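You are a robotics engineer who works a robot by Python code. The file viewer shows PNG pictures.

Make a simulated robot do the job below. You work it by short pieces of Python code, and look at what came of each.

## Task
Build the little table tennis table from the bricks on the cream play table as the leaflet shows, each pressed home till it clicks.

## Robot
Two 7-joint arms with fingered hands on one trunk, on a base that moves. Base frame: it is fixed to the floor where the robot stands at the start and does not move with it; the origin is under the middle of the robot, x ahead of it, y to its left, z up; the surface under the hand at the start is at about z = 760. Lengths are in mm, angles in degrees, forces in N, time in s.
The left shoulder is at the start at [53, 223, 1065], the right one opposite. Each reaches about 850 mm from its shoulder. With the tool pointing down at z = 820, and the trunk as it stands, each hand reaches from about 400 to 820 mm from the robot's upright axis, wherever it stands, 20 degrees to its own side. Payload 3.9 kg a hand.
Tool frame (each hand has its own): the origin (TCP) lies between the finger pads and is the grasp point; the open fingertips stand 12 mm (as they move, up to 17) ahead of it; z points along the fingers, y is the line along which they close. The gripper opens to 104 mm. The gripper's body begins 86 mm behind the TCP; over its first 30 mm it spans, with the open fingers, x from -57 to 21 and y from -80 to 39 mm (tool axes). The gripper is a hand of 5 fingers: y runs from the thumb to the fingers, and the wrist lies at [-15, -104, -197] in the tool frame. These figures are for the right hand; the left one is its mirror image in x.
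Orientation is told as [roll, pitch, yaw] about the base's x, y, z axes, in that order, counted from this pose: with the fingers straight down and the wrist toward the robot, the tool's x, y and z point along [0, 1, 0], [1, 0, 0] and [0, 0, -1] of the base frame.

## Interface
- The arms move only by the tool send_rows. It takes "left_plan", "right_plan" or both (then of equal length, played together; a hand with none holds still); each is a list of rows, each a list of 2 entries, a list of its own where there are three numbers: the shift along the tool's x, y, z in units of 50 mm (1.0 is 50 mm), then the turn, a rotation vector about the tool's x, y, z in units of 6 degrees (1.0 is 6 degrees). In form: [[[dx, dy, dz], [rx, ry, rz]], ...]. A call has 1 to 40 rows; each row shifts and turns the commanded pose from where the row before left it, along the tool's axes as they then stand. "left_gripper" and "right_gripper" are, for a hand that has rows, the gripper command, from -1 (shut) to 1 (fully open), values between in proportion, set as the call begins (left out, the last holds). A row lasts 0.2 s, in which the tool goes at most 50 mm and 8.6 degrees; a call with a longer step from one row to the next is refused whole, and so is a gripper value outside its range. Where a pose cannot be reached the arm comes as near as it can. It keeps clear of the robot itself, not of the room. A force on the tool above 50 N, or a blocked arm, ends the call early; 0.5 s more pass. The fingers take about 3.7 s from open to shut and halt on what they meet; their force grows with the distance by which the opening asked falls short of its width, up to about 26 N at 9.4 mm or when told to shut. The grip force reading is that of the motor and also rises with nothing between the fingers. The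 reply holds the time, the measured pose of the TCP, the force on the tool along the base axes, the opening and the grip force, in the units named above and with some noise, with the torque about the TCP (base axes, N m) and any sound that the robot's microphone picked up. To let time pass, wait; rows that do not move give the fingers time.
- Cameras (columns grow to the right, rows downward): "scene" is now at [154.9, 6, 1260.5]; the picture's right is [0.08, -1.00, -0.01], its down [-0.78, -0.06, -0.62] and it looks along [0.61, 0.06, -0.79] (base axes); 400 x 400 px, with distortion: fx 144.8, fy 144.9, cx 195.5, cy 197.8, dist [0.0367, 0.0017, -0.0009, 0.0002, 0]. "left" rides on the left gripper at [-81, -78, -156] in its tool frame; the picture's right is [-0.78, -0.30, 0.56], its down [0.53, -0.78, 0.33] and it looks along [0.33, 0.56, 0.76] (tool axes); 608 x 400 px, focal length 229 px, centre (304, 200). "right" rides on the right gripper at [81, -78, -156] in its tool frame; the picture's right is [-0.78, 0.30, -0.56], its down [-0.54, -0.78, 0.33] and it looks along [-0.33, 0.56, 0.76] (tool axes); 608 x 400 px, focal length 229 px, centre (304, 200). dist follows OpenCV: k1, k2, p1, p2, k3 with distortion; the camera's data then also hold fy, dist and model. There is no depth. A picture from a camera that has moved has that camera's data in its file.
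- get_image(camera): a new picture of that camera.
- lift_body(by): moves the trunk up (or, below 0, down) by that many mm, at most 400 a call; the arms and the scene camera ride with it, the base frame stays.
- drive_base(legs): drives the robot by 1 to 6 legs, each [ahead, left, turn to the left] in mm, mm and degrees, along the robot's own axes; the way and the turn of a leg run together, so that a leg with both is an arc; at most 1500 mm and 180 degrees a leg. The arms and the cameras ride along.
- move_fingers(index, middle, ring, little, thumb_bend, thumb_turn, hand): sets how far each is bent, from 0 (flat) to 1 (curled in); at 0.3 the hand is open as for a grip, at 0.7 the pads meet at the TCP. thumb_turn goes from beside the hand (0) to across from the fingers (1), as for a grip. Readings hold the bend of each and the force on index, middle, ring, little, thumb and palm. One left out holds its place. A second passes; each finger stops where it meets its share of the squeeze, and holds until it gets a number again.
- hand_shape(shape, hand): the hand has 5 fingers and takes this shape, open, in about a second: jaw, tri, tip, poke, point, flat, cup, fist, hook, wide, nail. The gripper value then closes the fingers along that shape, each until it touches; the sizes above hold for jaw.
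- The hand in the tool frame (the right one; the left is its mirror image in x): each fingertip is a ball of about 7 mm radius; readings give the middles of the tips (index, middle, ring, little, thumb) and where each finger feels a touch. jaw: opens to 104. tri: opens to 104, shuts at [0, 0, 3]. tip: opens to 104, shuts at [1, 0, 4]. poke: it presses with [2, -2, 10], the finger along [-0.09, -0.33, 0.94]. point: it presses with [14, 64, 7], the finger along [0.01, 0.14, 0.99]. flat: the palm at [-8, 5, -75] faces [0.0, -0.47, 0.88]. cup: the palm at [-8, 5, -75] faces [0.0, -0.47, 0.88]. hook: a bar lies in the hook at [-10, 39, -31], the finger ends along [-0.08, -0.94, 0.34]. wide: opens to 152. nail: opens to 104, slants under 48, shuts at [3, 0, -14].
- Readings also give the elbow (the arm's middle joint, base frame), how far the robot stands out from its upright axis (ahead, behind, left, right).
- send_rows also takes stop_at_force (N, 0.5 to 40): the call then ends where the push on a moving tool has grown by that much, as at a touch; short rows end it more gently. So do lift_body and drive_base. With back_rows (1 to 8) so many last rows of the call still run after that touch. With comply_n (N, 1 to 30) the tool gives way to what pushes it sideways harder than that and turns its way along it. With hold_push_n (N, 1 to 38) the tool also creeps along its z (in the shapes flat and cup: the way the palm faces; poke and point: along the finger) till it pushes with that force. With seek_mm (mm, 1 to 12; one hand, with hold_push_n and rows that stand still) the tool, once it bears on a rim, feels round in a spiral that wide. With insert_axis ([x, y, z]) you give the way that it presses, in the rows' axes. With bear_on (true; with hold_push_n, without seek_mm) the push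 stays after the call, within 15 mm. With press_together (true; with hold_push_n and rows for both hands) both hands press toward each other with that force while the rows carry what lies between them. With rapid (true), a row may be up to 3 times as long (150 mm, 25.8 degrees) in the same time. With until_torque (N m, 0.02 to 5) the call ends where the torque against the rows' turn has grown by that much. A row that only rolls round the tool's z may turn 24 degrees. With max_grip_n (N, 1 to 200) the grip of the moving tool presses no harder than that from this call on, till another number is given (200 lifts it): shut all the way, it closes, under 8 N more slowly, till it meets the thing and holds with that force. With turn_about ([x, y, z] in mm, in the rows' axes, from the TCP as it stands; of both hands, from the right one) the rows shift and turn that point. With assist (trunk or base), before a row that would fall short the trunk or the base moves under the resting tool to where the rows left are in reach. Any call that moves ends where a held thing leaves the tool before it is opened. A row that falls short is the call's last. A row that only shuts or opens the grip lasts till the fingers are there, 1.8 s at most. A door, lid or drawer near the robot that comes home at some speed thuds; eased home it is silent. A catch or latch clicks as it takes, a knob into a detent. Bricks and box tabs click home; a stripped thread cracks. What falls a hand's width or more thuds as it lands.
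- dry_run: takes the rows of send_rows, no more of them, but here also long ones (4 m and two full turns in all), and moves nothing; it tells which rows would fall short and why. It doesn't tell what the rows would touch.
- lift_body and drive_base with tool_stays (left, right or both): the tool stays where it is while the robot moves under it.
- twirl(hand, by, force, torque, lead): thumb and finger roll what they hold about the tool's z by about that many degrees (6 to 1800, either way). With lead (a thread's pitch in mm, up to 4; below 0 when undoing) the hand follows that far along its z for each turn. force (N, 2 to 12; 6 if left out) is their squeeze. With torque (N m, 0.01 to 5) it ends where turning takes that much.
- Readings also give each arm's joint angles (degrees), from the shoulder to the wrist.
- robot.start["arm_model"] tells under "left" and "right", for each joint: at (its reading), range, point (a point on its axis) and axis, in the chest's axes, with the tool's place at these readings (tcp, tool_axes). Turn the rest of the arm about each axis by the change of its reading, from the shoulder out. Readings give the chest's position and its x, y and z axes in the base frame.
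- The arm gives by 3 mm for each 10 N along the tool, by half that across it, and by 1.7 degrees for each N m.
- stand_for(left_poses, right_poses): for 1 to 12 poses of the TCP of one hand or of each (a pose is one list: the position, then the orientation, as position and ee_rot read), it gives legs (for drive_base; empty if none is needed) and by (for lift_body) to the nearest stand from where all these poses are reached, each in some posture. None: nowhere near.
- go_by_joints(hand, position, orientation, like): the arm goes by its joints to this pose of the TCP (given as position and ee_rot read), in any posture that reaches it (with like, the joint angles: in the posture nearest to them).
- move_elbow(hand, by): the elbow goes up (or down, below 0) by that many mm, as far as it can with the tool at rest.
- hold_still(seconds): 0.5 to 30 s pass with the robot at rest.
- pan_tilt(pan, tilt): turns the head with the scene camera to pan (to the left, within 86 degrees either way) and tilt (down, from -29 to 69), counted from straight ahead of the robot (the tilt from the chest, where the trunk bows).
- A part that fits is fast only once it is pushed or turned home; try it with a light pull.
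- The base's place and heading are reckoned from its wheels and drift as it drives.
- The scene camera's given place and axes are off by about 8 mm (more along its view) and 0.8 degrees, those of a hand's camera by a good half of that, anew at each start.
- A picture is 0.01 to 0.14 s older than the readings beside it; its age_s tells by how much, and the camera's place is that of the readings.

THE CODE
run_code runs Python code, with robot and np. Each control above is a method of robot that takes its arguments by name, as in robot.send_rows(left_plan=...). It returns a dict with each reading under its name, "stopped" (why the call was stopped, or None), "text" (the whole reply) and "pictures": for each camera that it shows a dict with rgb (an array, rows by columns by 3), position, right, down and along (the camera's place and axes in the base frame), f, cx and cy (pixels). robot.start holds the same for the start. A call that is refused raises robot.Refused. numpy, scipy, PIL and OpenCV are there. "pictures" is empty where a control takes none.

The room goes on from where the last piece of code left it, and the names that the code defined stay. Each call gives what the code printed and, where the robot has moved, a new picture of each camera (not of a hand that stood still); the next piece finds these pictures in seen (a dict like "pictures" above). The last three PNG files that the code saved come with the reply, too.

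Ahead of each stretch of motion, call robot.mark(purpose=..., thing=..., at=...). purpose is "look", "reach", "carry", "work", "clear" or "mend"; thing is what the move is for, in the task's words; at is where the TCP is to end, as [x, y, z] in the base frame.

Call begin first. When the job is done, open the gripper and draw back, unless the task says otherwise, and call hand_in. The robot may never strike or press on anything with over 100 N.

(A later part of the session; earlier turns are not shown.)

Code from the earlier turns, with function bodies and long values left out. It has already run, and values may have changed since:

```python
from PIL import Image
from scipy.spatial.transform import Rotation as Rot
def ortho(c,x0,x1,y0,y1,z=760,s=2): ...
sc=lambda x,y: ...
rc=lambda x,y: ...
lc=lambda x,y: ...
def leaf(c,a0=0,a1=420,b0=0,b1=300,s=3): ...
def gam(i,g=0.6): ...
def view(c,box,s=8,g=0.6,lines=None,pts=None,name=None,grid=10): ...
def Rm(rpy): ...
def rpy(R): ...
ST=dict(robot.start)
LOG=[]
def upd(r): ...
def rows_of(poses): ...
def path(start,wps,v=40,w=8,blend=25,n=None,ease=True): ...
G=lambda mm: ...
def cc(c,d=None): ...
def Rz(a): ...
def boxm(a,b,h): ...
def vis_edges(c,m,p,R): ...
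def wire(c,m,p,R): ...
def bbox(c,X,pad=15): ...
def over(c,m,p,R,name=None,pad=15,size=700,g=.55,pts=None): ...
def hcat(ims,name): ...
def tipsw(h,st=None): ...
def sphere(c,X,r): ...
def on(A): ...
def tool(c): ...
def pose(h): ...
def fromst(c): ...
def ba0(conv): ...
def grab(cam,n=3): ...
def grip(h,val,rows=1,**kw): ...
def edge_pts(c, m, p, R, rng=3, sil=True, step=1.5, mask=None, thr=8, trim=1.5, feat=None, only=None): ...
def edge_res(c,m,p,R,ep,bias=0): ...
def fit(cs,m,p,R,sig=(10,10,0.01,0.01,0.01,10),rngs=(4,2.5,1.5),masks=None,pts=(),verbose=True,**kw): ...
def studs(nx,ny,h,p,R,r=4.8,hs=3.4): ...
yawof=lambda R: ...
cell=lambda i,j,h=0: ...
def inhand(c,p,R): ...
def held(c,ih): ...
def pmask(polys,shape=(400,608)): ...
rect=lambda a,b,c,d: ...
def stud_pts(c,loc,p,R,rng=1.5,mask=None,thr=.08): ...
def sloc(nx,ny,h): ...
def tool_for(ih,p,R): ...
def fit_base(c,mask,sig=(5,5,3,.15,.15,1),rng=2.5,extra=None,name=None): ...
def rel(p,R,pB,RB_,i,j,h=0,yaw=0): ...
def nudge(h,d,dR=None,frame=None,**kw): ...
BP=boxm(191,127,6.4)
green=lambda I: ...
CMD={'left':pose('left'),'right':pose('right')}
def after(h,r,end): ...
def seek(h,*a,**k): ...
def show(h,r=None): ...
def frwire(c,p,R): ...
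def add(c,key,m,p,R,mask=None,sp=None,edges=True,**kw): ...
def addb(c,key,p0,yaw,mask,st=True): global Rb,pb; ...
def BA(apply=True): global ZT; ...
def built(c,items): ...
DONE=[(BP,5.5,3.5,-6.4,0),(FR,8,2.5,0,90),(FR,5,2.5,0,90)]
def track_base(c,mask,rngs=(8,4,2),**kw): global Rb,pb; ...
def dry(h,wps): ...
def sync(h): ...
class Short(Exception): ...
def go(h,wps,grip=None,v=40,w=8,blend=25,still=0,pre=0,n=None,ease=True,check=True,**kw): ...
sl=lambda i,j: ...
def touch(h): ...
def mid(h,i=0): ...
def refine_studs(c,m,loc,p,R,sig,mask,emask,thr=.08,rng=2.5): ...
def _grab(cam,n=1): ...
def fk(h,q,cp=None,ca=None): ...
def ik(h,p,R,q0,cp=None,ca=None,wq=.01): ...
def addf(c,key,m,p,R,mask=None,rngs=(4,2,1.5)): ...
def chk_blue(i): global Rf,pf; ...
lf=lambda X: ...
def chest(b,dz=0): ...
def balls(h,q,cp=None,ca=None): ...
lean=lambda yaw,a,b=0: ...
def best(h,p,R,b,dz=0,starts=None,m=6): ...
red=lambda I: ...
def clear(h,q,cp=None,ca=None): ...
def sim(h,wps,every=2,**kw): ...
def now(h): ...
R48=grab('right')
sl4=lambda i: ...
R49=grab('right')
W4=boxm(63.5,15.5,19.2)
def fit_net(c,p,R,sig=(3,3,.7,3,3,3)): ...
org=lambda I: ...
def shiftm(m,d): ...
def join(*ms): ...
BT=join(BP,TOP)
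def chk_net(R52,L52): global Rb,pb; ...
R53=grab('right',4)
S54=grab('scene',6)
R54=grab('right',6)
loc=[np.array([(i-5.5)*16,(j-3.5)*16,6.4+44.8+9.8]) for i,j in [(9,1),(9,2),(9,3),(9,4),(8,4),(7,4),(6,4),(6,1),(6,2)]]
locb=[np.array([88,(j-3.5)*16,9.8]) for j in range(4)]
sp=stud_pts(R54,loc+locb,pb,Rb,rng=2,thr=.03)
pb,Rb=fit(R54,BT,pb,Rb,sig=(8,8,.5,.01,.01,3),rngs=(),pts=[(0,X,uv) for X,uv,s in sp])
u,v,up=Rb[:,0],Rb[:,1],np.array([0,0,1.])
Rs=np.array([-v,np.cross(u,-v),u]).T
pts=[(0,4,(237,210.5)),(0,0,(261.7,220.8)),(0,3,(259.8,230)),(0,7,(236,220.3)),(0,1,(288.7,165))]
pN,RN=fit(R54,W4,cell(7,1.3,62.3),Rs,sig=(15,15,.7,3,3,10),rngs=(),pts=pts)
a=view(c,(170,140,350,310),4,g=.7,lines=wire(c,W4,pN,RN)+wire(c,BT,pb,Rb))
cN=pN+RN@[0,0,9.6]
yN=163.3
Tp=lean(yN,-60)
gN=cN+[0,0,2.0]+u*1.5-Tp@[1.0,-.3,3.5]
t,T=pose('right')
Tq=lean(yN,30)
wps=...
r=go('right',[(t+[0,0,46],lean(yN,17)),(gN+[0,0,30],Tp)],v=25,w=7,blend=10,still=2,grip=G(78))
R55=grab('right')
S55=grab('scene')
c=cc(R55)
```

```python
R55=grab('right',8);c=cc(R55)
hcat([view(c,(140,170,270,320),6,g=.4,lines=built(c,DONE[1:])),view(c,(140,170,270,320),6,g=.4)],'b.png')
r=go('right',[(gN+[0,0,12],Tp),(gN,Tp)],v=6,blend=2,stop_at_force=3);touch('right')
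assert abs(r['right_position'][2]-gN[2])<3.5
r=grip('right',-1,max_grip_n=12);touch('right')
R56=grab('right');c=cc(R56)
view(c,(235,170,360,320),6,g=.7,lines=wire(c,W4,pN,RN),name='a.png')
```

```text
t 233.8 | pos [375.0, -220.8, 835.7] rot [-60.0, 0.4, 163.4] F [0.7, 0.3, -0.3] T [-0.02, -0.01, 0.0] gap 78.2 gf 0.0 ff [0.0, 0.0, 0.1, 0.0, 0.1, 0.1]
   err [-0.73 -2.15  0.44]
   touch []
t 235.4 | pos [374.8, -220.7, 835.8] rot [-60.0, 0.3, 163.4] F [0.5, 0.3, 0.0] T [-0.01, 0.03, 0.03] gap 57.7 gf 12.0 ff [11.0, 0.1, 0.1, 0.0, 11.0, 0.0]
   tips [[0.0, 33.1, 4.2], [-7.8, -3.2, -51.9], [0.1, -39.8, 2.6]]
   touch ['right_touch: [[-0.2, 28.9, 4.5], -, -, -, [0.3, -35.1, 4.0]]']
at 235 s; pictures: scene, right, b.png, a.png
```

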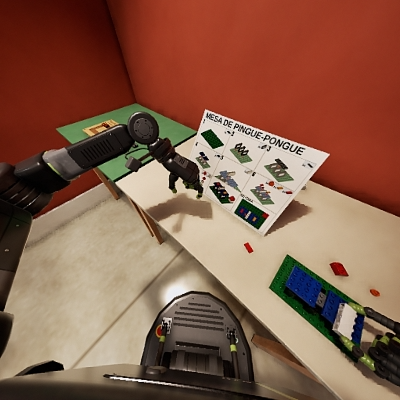

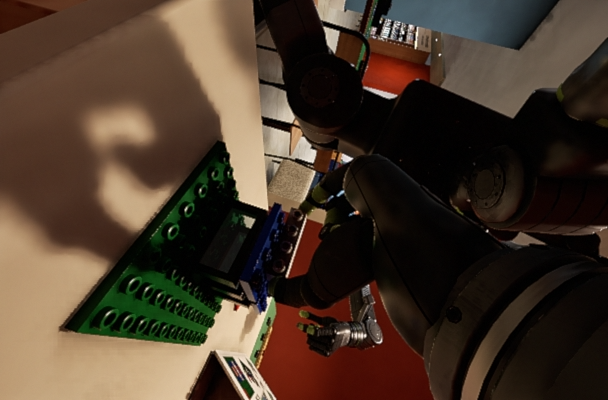

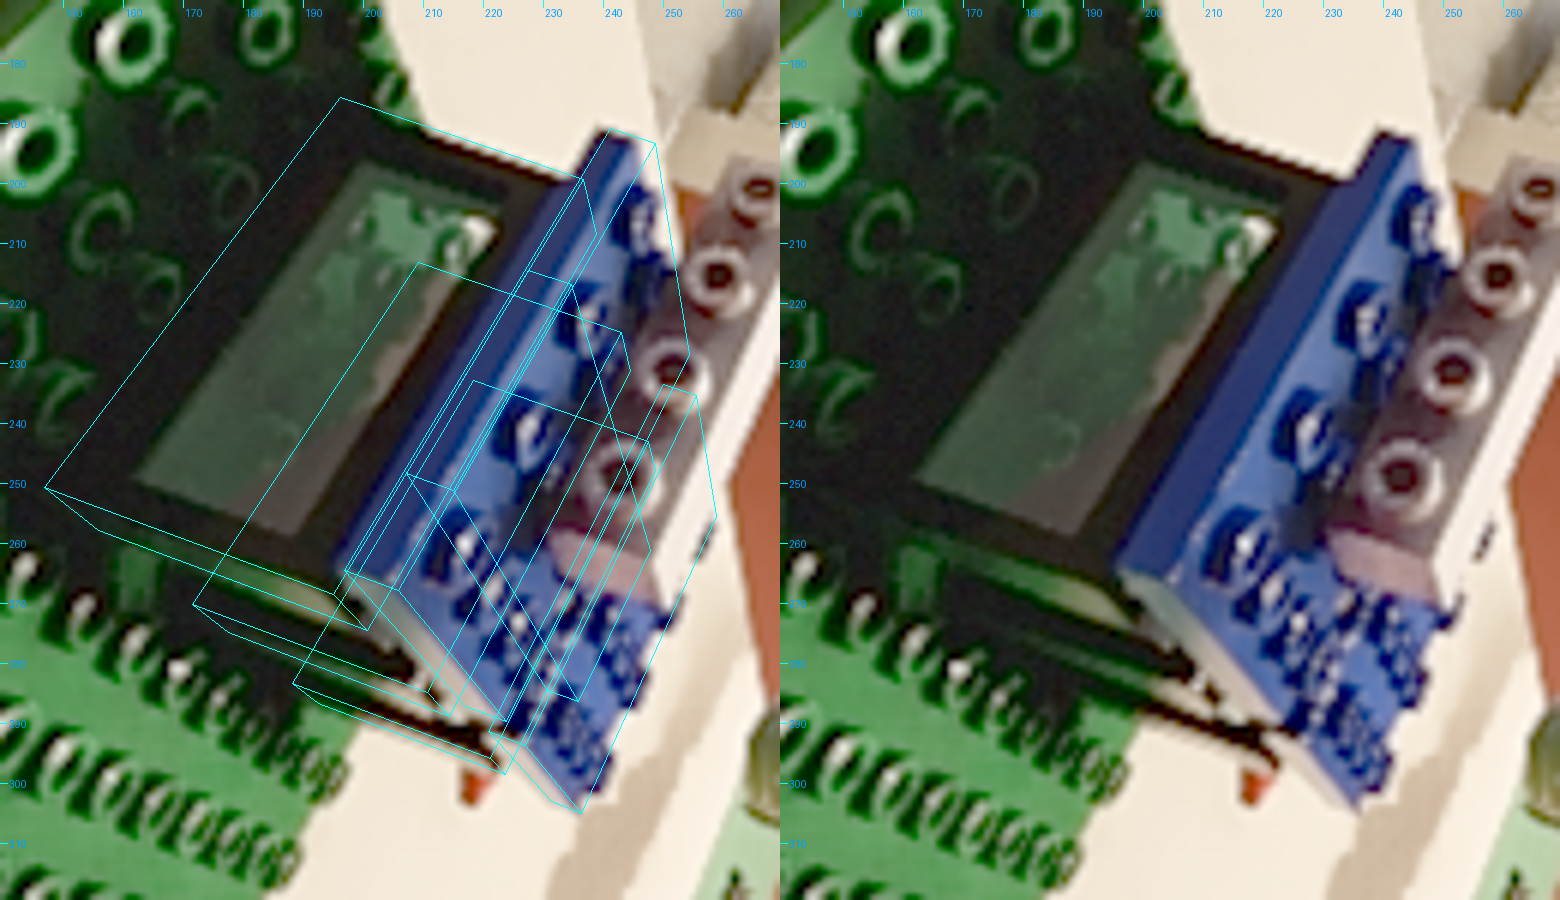

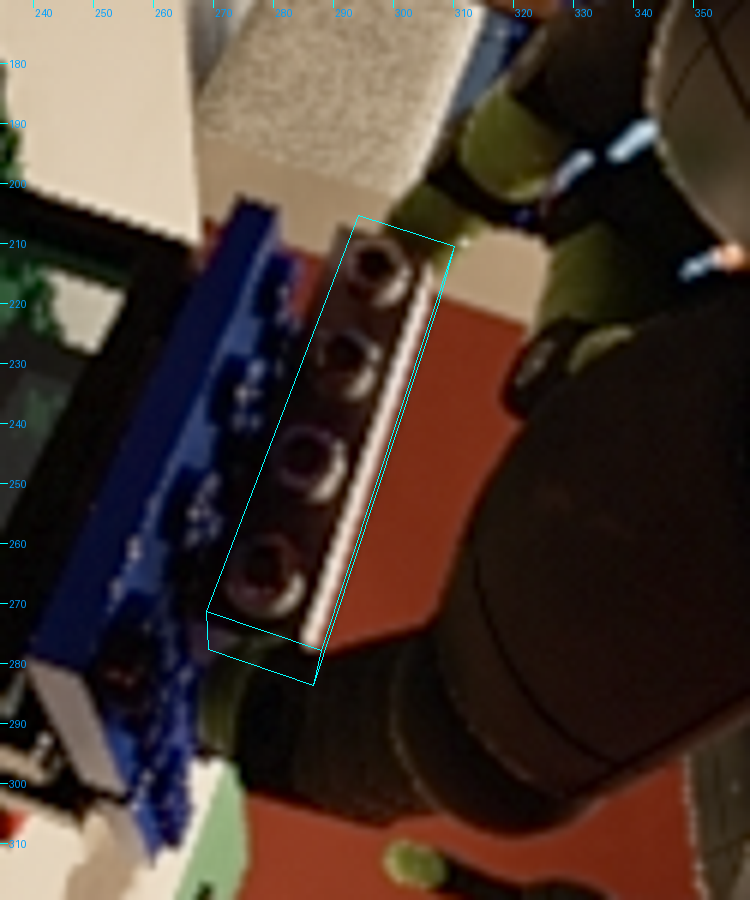

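```python
pts=[(0,sl4(3),(297.2,213.8)),(0,sl4(2),(292,229.6)),(0,sl4(1),(285.8,246)),(0,sl4(0),(278.6,265)),(0,6,(290.6,207.2))]
pf,Rf=fit(R56,W4,pN,RN,sig=(3,1,3,2,2,2),rngs=(),pts=pts);ih=inhand(R56,pf,Rf);print(ih[0],ih[1].T@(np.array([0,-3,4])-ih[0]))
pb[2]=761.0;Rn=Rb@Rz(-90)
t1,T1=tool_for(ih,cell(5,2.5,44.8+22),Rn);print(t1,rpy(T1))
t,T=pose('right')
wps=[(t+[0,0,26],T),(t1+[0,0,12],T1),(t1,T1)]
sim('right',wps,v=15,w=7,blend=8,every=4)
robot.mark(purpose='mend',thing='white net brick',at=(t1-[0,0,22]).tolist())
r=go('right',wps,v=15,w=7,blend=8,still=2,grip=-1,max_grip_n=15);now('right');touch('right')
R57=grab('right',5);S57=grab('scene');c=cc(R57)
view(c,(180,160,350,310),7,g=.6,lines=wire(c,W4,*held(R57,ih))+wire(c,BT,pb,Rb),name='a.png')
```

```text
fit [ 381.98 -205.82  828.66] [-90.06   1.74 162.25] sd [0.37 0.96 0.72 1.71 0.71 0.88] n 10 med 0.34 bias 0.00
[-1.96 -2.59 17.7 ] [-0.8  -5.14 12.83]
[ 405.39 -176.03  850.55] [ 30.05  -1.14 161.69]
[ 376. -219.  835.] [ 115.  132. -121.  126.  136.  -91. -170.] e0 leaf 248 hand wall 355 wrist elbow [ 142. -489.  996.]
[ 379. -215.  862.] [ 112.  128. -110.  132.  136.  -90. -154.] e0 leaf 245 hand wall 353 wrist elbow [ 162. -498. 1016.]
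[ 388. -202.  862.] [ 108.  109. -101.  137.  129.  -89. -120.] e0 leaf 212 hand wall 343 wrist elbow [ 262. -506. 1047.]
[ 397. -188.  862.] [ 106.   86. -100.  134.  127.  -94.  -90.] e0 leaf 128 wrist wall 333 wrist elbow [ 390. -466. 1067.]
[ 405. -176.  857.] [ 104.   66. -106.  125.  128. -100.  -71.] e0 leaf 51 wrist wall 318 upper elbow [ 477. -394. 1073.]
[ 405. -176.  851.] [ 103.   65. -106.  125.  127.  -99.  -71.] e0 leaf 48 wrist wall 317 upper elbow [ 478. -394. 1071.]
every row is in reach
t 239.3 | pos [404.9, -175.5, 850.3] rot [30.1, -1.0, 161.8] F [-0.1, 0.8, 0.0] T [0.03, 0.01, 0.02] gap 57.1 gf 14.7 ff [13.9, 0.0, 0.0, 0.0, 13.9, 0.0]
   err [ 0.46  1.04 -0.77]
[97.8, 66.3, -99.1, 126.1, 126.9, -101.1, -68.7] leaf 52 wrist wall 318 upper
   touch ['right_touch: [[0.0, 29.3, 4.6], -, -, -, [-1.0, -34.5, 3.2]]']
at 239 s; pictures: scene, right, a.png
```

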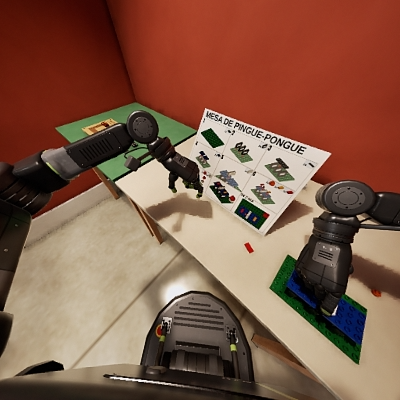

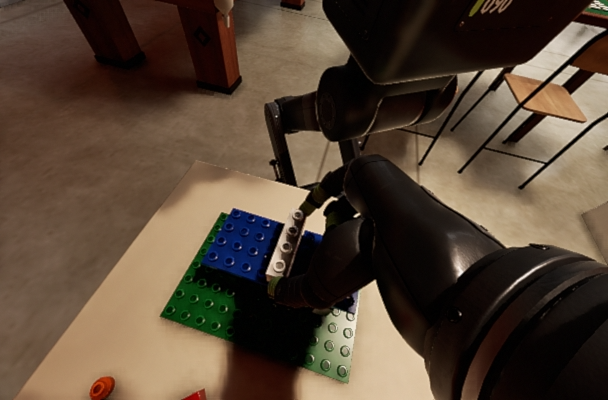

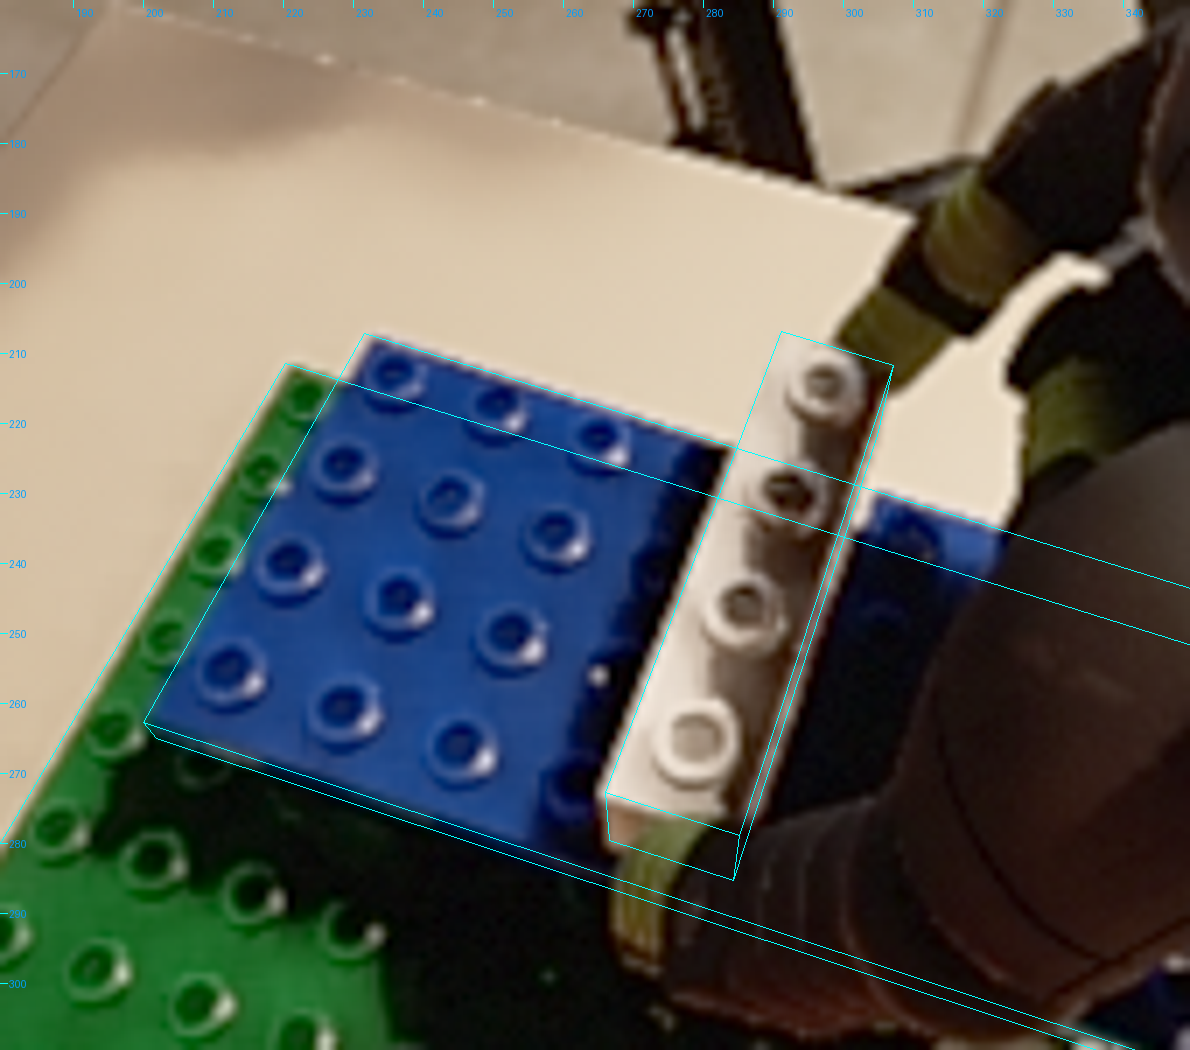

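```python
loc=[np.array([(i-5.5)*16,(j-3.5)*16,6.4+44.8+9.8]) for i in (7,8,9) for j in (1,2,3,4)]
def track_top(c0,rng=3):
    global pb,Rb
    p1,R1=fit(c0,BP,pb,Rb,sig=(8,8,1,.01,.01,3),rngs=(4,2,1.5),masks=pmask([rect(226,0,608,320)]))
    sp=stud_pts(c0,loc,p1,R1,rng=rng,thr=.03)
    pb,Rb=fit(c0,BP,p1,R1,sig=(8,8,1,.01,.01,3),rngs=(1.5,),masks=pmask([rect(226,0,608,320)]),pts=[(0,X,uv) for X,uv,s in sp])
track_top(R57)
def fit_net2(c0,p,R):
    sp=stud_pts(c0,[sl4(i) for i in range(4)],p,R,rng=2.5,thr=.03);print(len(sp))
    return fit(c0,W4,p,R,sig=(2,2,1,12,3,3),rngs=(3,2,1.5),sil=False,only={(0,1),(6,7),(3,7)},masks=1-pmask([[(283,222),(303,232),(289,277),(270,272),(270,280),(262,280)]]),pts=[(0,X,uv) for X,uv,s in sp])
p0,Q0=held(R57,ih);top=p0+Q0@[0,0,22.6];Q1=Q0@Rot.from_euler('x',-8,degrees=True).as_matrix()
pf,Rf=fit_net2(R57,top-Q1@[0,0,22.6],Q1);rel(pf,Rf,pb,Rb,5,2.5,44.8,yaw=-90)
c=cc(R57);hcat([view(c,(250,190,330,300),8,g=.8,lines=wire(c,W4,pf,Rf)+studs(4,1,19.2,pf,Rf)),over(S57,W4,pf,Rf,size=600,pad=20)],'a.png')
ih=inhand(R57,pf,Rf);print(ih[1].T@(np.array([0,-3,4])-ih[0]))
print(rpy(tool_for(ih,cell(5,2.5,44.8),Rb@Rz(-90))[1]))
```

```text
fit [ 419.12 -194.52  761.19] [   0.      0.   -107.28] sd [0.17 0.08 0.65 0.01 0.01 0.04] n 247 med 0.12 bias 0.11
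fit [ 419.03 -194.39  763.63] [   0.      0.   -107.13] sd [0.13 0.07 0.38 0.01 0.01 0.06] n 164 med 0.18 bias -0.62
4
fit [ 405.31 -182.97  834.75] [  0.33   0.54 162.77] sd [0.69 0.21 0.89 0.76 1.15 0.23] n 70 med 0.10 bias 0.95
rel (u,v,h) [ 1.12 -0.47 19.92] ang [ 0.54 -0.33 -0.1 ]
[-0.41 -4.89 12.07]
[ 29.78  -1.54 161.9 ]
at 239 s; pictures: a.png
```

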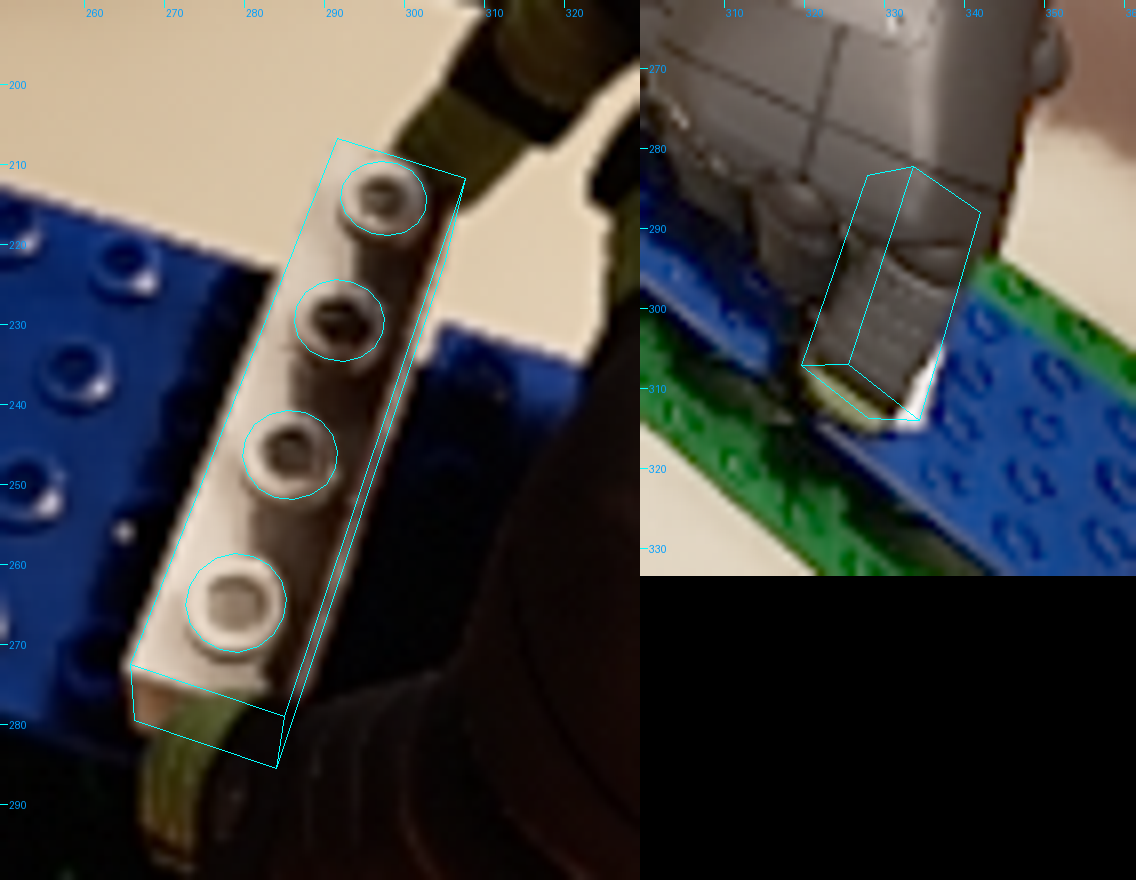

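```python
Rn=Rb@Rz(-90)
r=go('right',[tool_for(ih,cell(5,2.5,44.8+11),Rn),tool_for(ih,cell(5,2.5,44.8-4),Rn)],v=3.5,w=4,blend=1,stop_at_force=3);touch('right')
def chk57():
    global pf,Rf
    c0=grab('right',4);track_top(c0);pf,Rf=fit_net2(c0,*held(c0,ih));rel(pf,Rf,pb,Rb,5,2.5,44.8,yaw=-90)
    c=cc(c0);q=cell(5,2.5,44.8);view(c,(220,180,330,300),8,g=.8,lines=wire(c,W4,q,Rb@Rz(-90))+studs(4,1,19.2,q,Rb@Rz(-90))+built(c,DONE[-2:]),name='a.png')
chk57()
```

```text
t 241.4 | pos [407.1, -173.8, 835.8] rot [29.6, -1.1, 161.9] F [-0.1, -0.5, 0.7] T [0.02, -0.03, 0.01] gap 57.4 gf 15.0 ff [14.4, 0.0, 0.0, 0.1, 14.5, 0.1]
   >> stopped in row 8 (right hand): the force on the tool changed by as much as was asked; the commanded pose now lies on the row's line, as far along as the tool got
   err [0.68 0.85 0.27]
   touch ['right_touch: [[-0.1, 28.6, 4.9], -, -, -, [0.2, -34.9, 3.6]]']
fit [ 420.16 -194.57  762.8 ] [   0.      0.   -107.23] sd [0.17 0.07 0.59 0.01 0.01 0.04] n 262 med 0.10 bias -0.19
fit [ 420.46 -194.44  764.92] [   0.01    0.01 -107.31] sd [0.11 0.07 0.34 0.01 0.01 0.04] n 241 med 0.20 bias -0.77
4
fit [ 407.31 -181.81  820.61] [ -0.21   0.8  162.  ] sd [0.66 0.21 0.87 0.72 1.11 0.27] n 67 med 0.13 bias 0.77
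rel (u,v,h) [-0.15 -0.31  4.5 ] ang [ 0.8   0.21 -0.68]
at 241 s; pictures: scene, right, a.png
```

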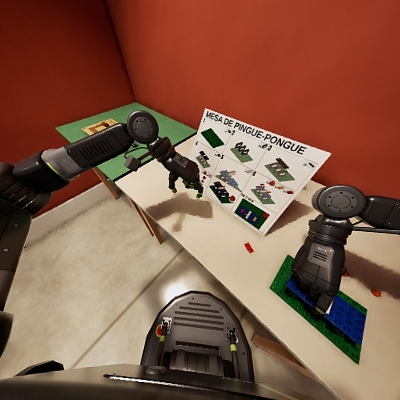

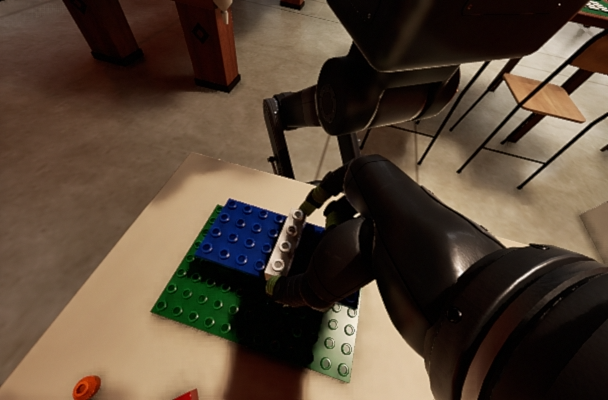

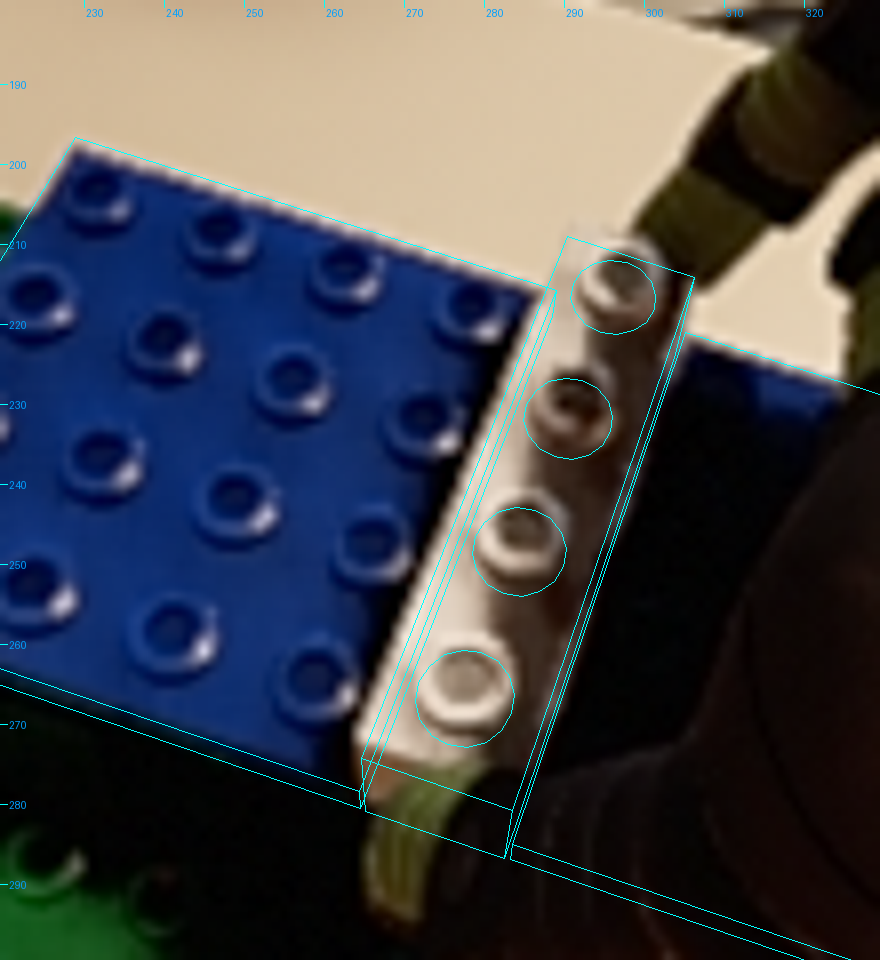

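```python
def slide(h,offs,F,yaw=0,v=.5,**kw):
    sync(h);t,T=CMD[h]
    return go(h,[(t+Rb@np.array(o,float),Rz(yaw)@T) for o in offs],v=v,w=.4,blend=.05,ease=False,hold_push_n=F,insert_axis=(T.T@[0,0,-1]).tolist(),**kw)
robot.mark(purpose='work',thing='white net brick',at=[407,-174,829])
r=slide('right',[[1.2,0,0]],3,yaw=.6,v=.4,still=1);touch('right');chk57()
```

```text
t 242.4 | pos [406.6, -175.8, 835.0] rot [29.5, -1.1, 162.4] F [-0.3, 0.4, 3.5] T [0.0, -0.09, -0.01] gap 57.4 gf 15.1 ff [14.7, 0.0, 0.1, 0.0, 14.2, 0.0]
   err [ 0.48 -0.41  0.27]
   touch ['right_touch: [[-0.1, 28.4, 3.7], -, -, -, [0.8, -35.3, 2.6]]']
fit [ 419.98 -195.79  763.05] [   0.01    0.01 -107.22] sd [0.16 0.06 0.58 0.01 0.01 0.04] n 269 med 0.13 bias -0.42
fit [ 420.13 -195.66  764.92] [   0.01    0.01 -107.13] sd [0.11 0.07 0.34 0.01 0.01 0.04] n 251 med 0.19 bias -0.93
4
fit [ 406.69 -183.4   819.69] [ -1.58   0.6  162.29] sd [0.64 0.19 0.85 0.69 1.1  0.27] n 67 med 0.14 bias 0.73
rel (u,v,h) [ 0.24 -0.45  3.57] ang [ 0.59  1.57 -0.57]
at 242 s; pictures: scene, a.png
```

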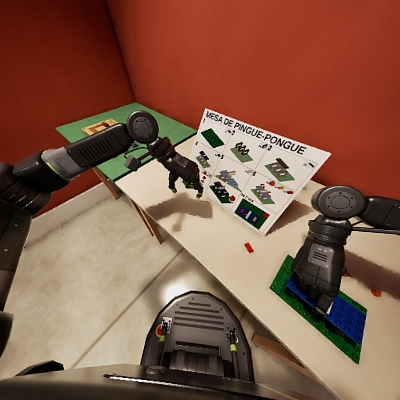

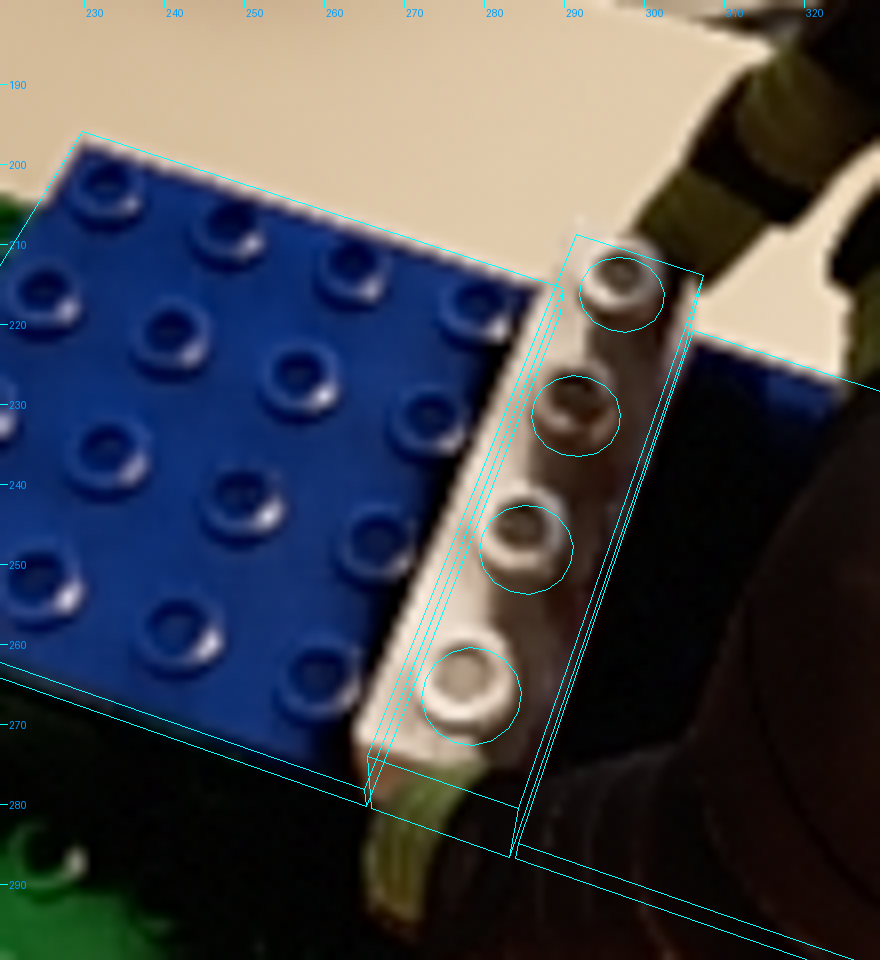

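```python
R58=grab('right',8);L58=grab('left',8);S58=grab('scene',8)
def netz(c0,p,R,idx=range(4)):
    sp=stud_pts(c0,[sl4(i) for i in idx],p,R,rng=2.5,thr=.02)
    q,Q=fit(c0,W4,p,R,sig=(20,20,20,.01,.01,3),rngs=(),pts=[(0,X,uv) for X,uv,s in sp],verbose=False);return q
print('on table',netz(R49,np.array([804.5,-32.6,762.5]),Rz(54)),netz(R48,np.array([803.56,-33.4,763]),Rz(54.6)))
print('now',netz(R58,pf,Rz(162.3)))
print('R53',netz(R53,np.array([419.91,-198.65,761.8])+Rz(-106.09)@[-8,-15.6,51.2],Rz(165.7)))
def bluez(c0,p,R):
    sp=stud_pts(c0,loc,p,R,rng=2.5,thr=.03);return fit(c0,BP,p,R,sig=(20,20,20,.01,.01,3),rngs=(),pts=[(0,X,uv) for X,uv,s in sp],verbose=False)[0]
print('blue R53',bluez(R53,np.array([419.91,-198.65,761.8]),Rz(-106.09)),'R54',bluez(R54,np.array([418.28,-195.84,761.8]),Rz(-106.87)),'now',bluez(R58,pb,Rb))
p_,R_=fit(L58,BP,[420,-193,761.4],Rb,sig=(5,5,.5,.01,.01,2),rngs=(5,3,1.5));c=cc(L58)
hcat([view(c,(300,0,360,45),11,g=.5,lines=wire(c,BT,p_,R_)+wire(c,W4,p_+R_@[-8,-16,51.2],R_@Rz(90))),view(S58,(300,275,350,325),13,g=.6)],'a.png')
```

```text
on table [804.14 -33.33 763.93] [803.95 -32.85 762.21]
now [ 405.97 -183.7   818.74]
R53 [ 425.91 -194.11  842.68]
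blue R53 [ 420.35 -198.76  762.53] R54 [ 419.39 -195.9   763.58] now [ 418.26 -196.24  762.43]
fit [ 420.34 -196.55  761.43] [   0.01    0.01 -107.03] sd [0.2  0.9  0.48 0.01 0.01 0.18] n 121 med 0.10 bias -0.16
at 242 s; pictures: a.png
```

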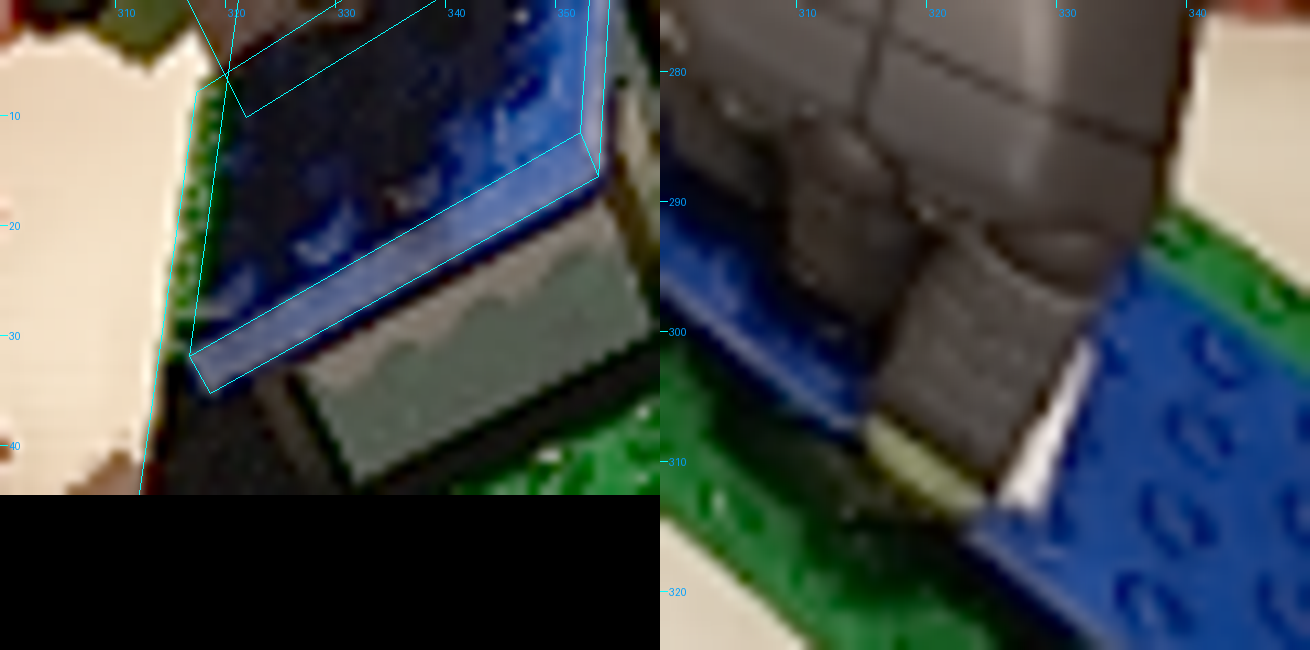

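```python
import inspect
cR=grab('right',6);cL=grab('left',6);cS=grab('scene',3)
Image.fromarray(gam(cR['rgb'],.6)).resize((1216,800),Image.BICUBIC).save('a.png')
Image.fromarray(gam(cL['rgb'],.6)).resize((1216,800),Image.BICUBIC).save('b.png')
Image.fromarray(gam(cS['rgb'],.7)).resize((1000,1000),Image.BICUBIC).save('c.png')
show('right');print(pb,yawof(Rb),ih)
```

```text
t 242.4 | pos [406.6, -175.8, 835.0] rot [29.5, -1.1, 162.4] F [-0.3, 0.4, 3.5] T [0.0, -0.09, -0.01] gap 57.4 gf 15.1 ff [14.7, 0.0, 0.1, 0.0, 14.2, 0.0]
[ 420.13 -195.66  764.92] -107.13060035803154 (array([-1.75, -2.99, 16.91]), array([[ 0.  ,  0.87,  0.5 ],
       [ 1.  , -0.02,  0.03],
       [ 0.03,  0.5 , -0.87]]))
at 242 s; pictures: a.png, b.png, c.png
```

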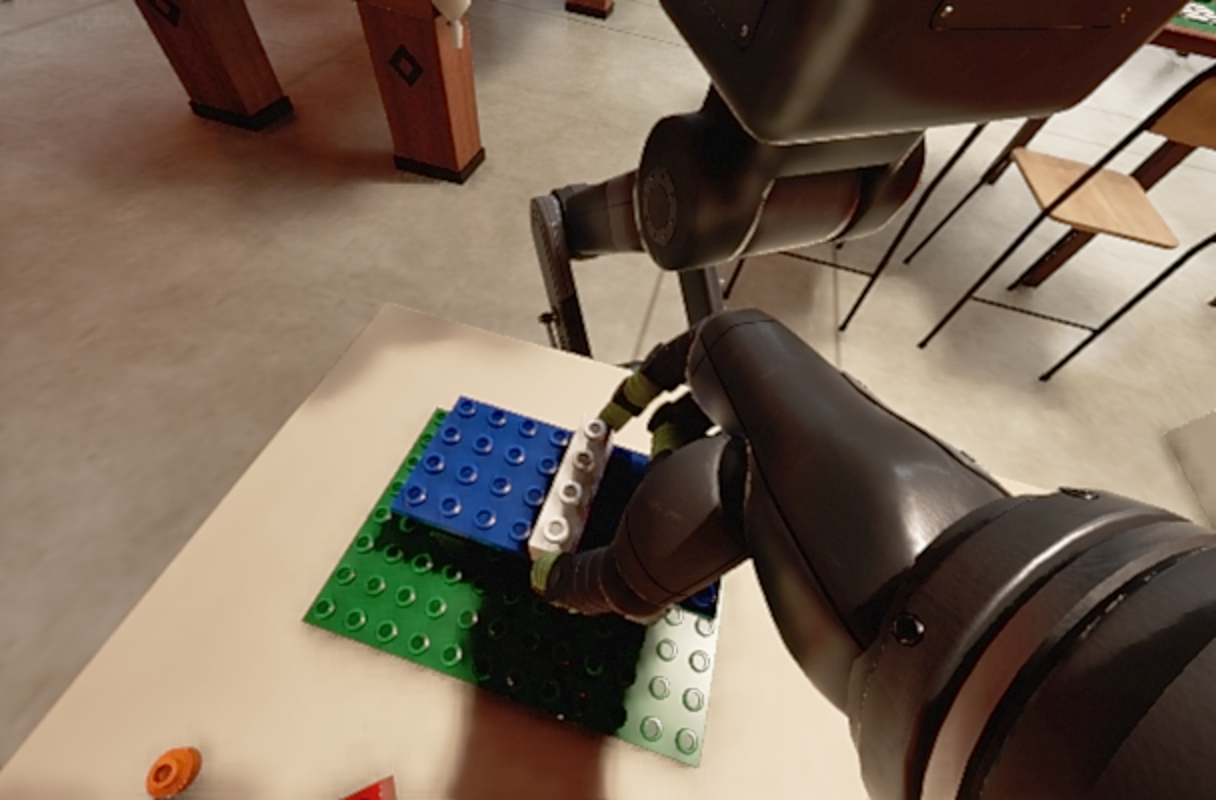

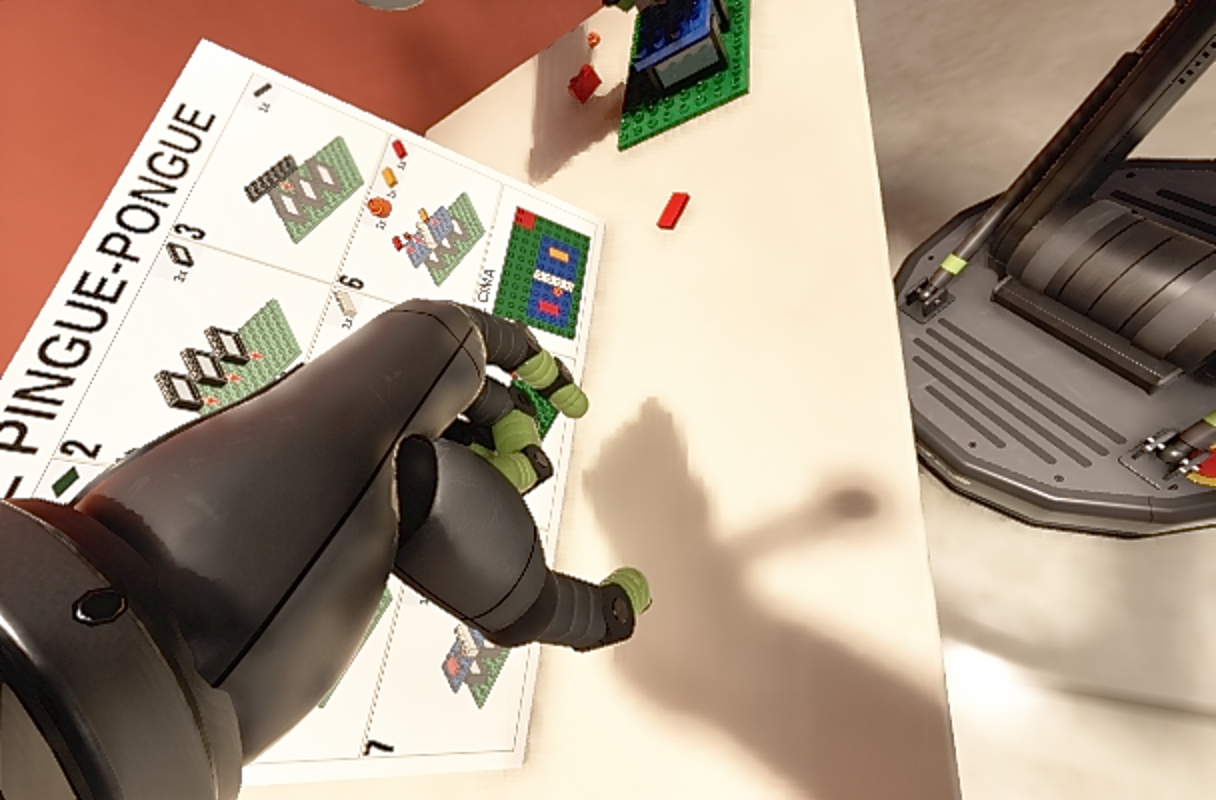

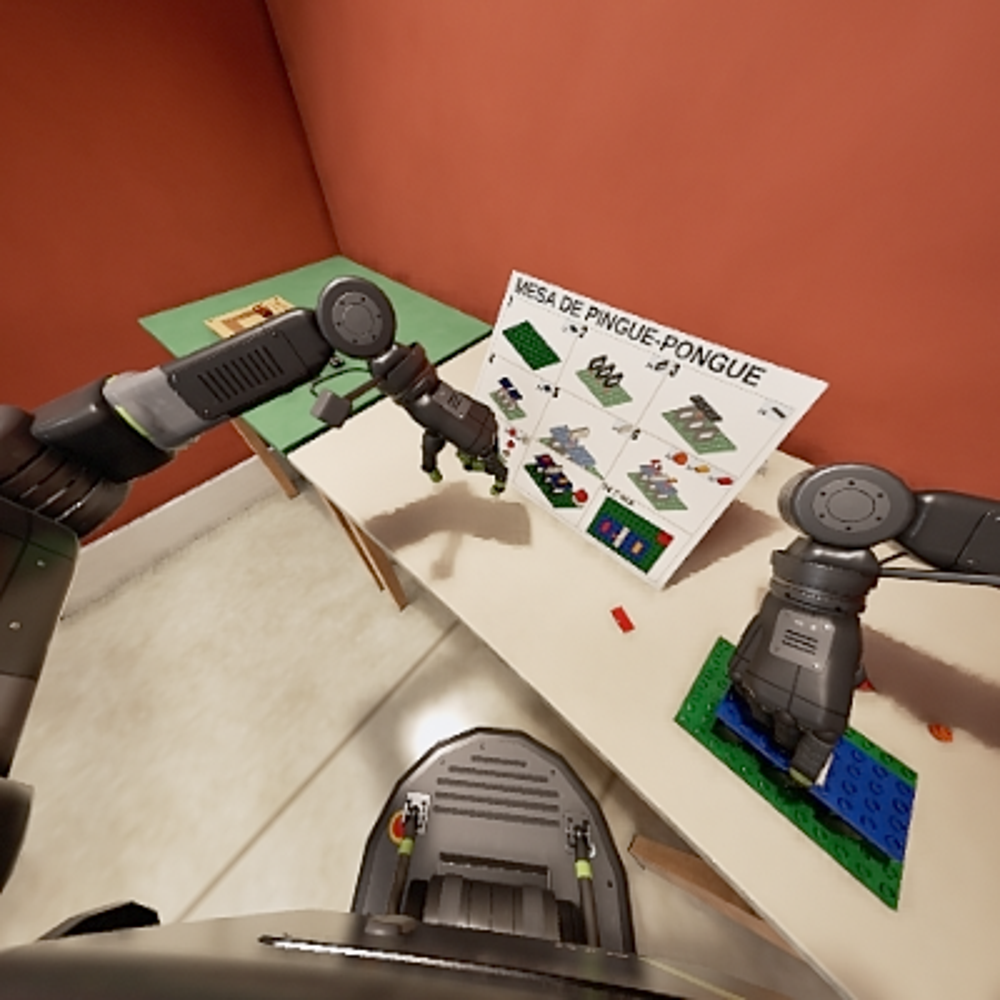

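```python
cR=grab('right',10)
view(cR,(230,185,340,305),9,g=.55,name='a.png')
view(cL,(285,0,385,85),10,g=.55,name='b.png')
view(cS,(265,250,375,370),9,g=.55,name='c.png')
for l in LOG[-12:]:
    print(l['time_s'],l['right_position'],l['right_ee_rot'],l['right_ft_force'],l['right_ft_torque'],l['right_finger_gap'],l.get('right_finger forces'))
print(ST['text'])
```

```text
213.0 [410.1, -184.7, 844.3] [21.8, 0.6, 165.4] [-0.4, -0.4, -0.6] [0.01, -0.01, 0.0] 57.6 [12.6, 0.0, 0.0, 0.0, 12.7, 0.0]
214.8 [411.9, -184.1, 830.2] [21.7, 0.5, 164.8] [0.9, -0.3, 0.4] [0.0, 0.01, -0.01] 57.4 [13.1, 0.0, 0.1, 0.0, 13.0, 0.0]
216.1 [410.8, -182.6, 827.9] [21.8, 0.5, 164.8] [-0.5, 0.0, 14.9] [-0.05, -0.01, -0.04] 56.7 [18.9, 0.0, 0.0, 0.0, 19.6, 0.0]
217.2 [412.6, -182.3, 826.1] [22.0, 0.5, 165.1] [1.6, 0.6, 24.3] [-0.03, 0.09, 0.06] 53.1 [25.1, 0.1, 0.0, 0.1, 26.3, 0.0]
226.3 [411.8, -181.0, 812.0] [21.4, -2.9, 163.4] [2.8, 0.4, 6.0] [0.05, 0.22, -0.09] 46.7 [32.4, 0.0, 0.0, 0.1, 30.5, 0.1]
228.6 [411.4, -181.4, 812.7] [21.4, -3.6, 163.2] [0.0, 0.6, 0.4] [0.01, 0.0, 0.01] 79.0 [0.0, 0.0, 0.0, 0.0, 0.0, 0.0]
231.9 [374.7, -219.0, 867.1] [-60.1, 0.4, 163.5] [-0.7, -0.9, -0.3] [0.03, -0.02, 0.04] 78.2 [0.1, 0.0, 0.1, 0.0, 0.0, 0.0]
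233.8 [375.0, -220.8, 835.7] [-60.0, 0.4, 163.4] [0.7, 0.3, -0.3] [-0.02, -0.01, 0.0] 78.2 [0.0, 0.0, 0.1, 0.0, 0.1, 0.1]
235.4 [374.8, -220.7, 835.8] [-60.0, 0.3, 163.4] [0.5, 0.3, 0.0] [-0.01, 0.03, 0.03] 57.7 [11.0, 0.1, 0.1, 0.0, 11.0, 0.0]
239.3 [404.9, -175.5, 850.3] [30.1, -1.0, 161.8] [-0.1, 0.8, 0.0] [0.03, 0.01, 0.02] 57.1 [13.9, 0.0, 0.0, 0.0, 13.9, 0.0]
241.4 [407.1, -173.8, 835.8] [29.6, -1.1, 161.9] [-0.1, -0.5, 0.7] [0.02, -0.03, 0.01] 57.4 [14.4, 0.0, 0.0, 0.1, 14.5, 0.1]
242.4 [406.6, -175.8, 835.0] [29.5, -1.1, 162.4] [-0.3, 0.4, 3.5] [0.0, -0.09, -0.01] 57.4 [14.7, 0.0, 0.1, 0.0, 14.2, 0.0]
time_s: 242.4
left_position: [507.0, 242.7, 883.2]
left_ee_rot: [-0.5, 0.5, -78.4]
left_ft_force: [0.2, 0.3, -0.2]
left_ft_torque: [0.07, 0.03, -0.04]
left_finger_gap: 68.2
left_gripper_force: 0.0
left_shape: nail
left_bend: [0.45, 0.93, 0.95, 0.96, 0.41, 1.0]
left_finger forces: [0.1, 0.0, 0.1, 0.0, 0.0, 0.0]
left_fingertips: [[-0.2, 41.2, 1.1], [8.2, -3.9, -47.5], [24.5, -6.4, -54.7], [35.9, -8.9, -61.7], [1.6, -41.4, -0.3]]
left_joint angles: [88.4, 37.7, -72.4, 97.3, 108.0, -75.1, -42.8]
left_elbow: [249.4, 508.0, 1020.2]
right_position: [406.6, -175.8, 835.0]
right_ee_rot: [29.5, -1.1, 162.4]
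right_ft_force: [-0.3, 0.4, 3.5]
right_ft_torque: [0.0, -0.09, -0.01]
right_finger_gap: 57.4
right_gripper_force: 15.1
right_shape: tip
right_bend: [0.5, 1.0, 1.0, 1.0, 0.46, 1.0]
right_finger forces: [14.7, 0.0, 0.1, 0.0, 14.2, 0.0]
right_fingertips: [[0.0, 33.1, 4.2], [-8.4, -1.9, -59.6], [-24.9, -4.3, -64.7], [-37.4, -4.8, -71.7], [0.7, -39.6, 3.3]]
right_touch: [[-0.1, 28.4, 3.7], -, -, -, [0.8, -35.3, 2.6]]
right_joint angles: [95.5, 65.8, -99.6, 125.2, 124.6, -100.0, -70.6]
right_elbow: [477.0, -393.9, 1050.9]
right joints allow a turn about the tool's z of: [60.0, -130.0]
trunk travel left (down, up): [-186.0, 206.0]
robot x, y, heading: [107.0, 7.3, 21.5]
stands out: [553.0, 420.0, 482.0, 582.0]
chest position: [113.6, 13.3, 1067.2]
chest axes: [[0.9196, 0.362, -0.1525], [-0.3662, 0.9305, 0.0004], [0.142, 0.0554, 0.9883]]
head pan, tilt: [4.9, 43.3]
at 242 s; pictures: a.png, b.png, c.png
```

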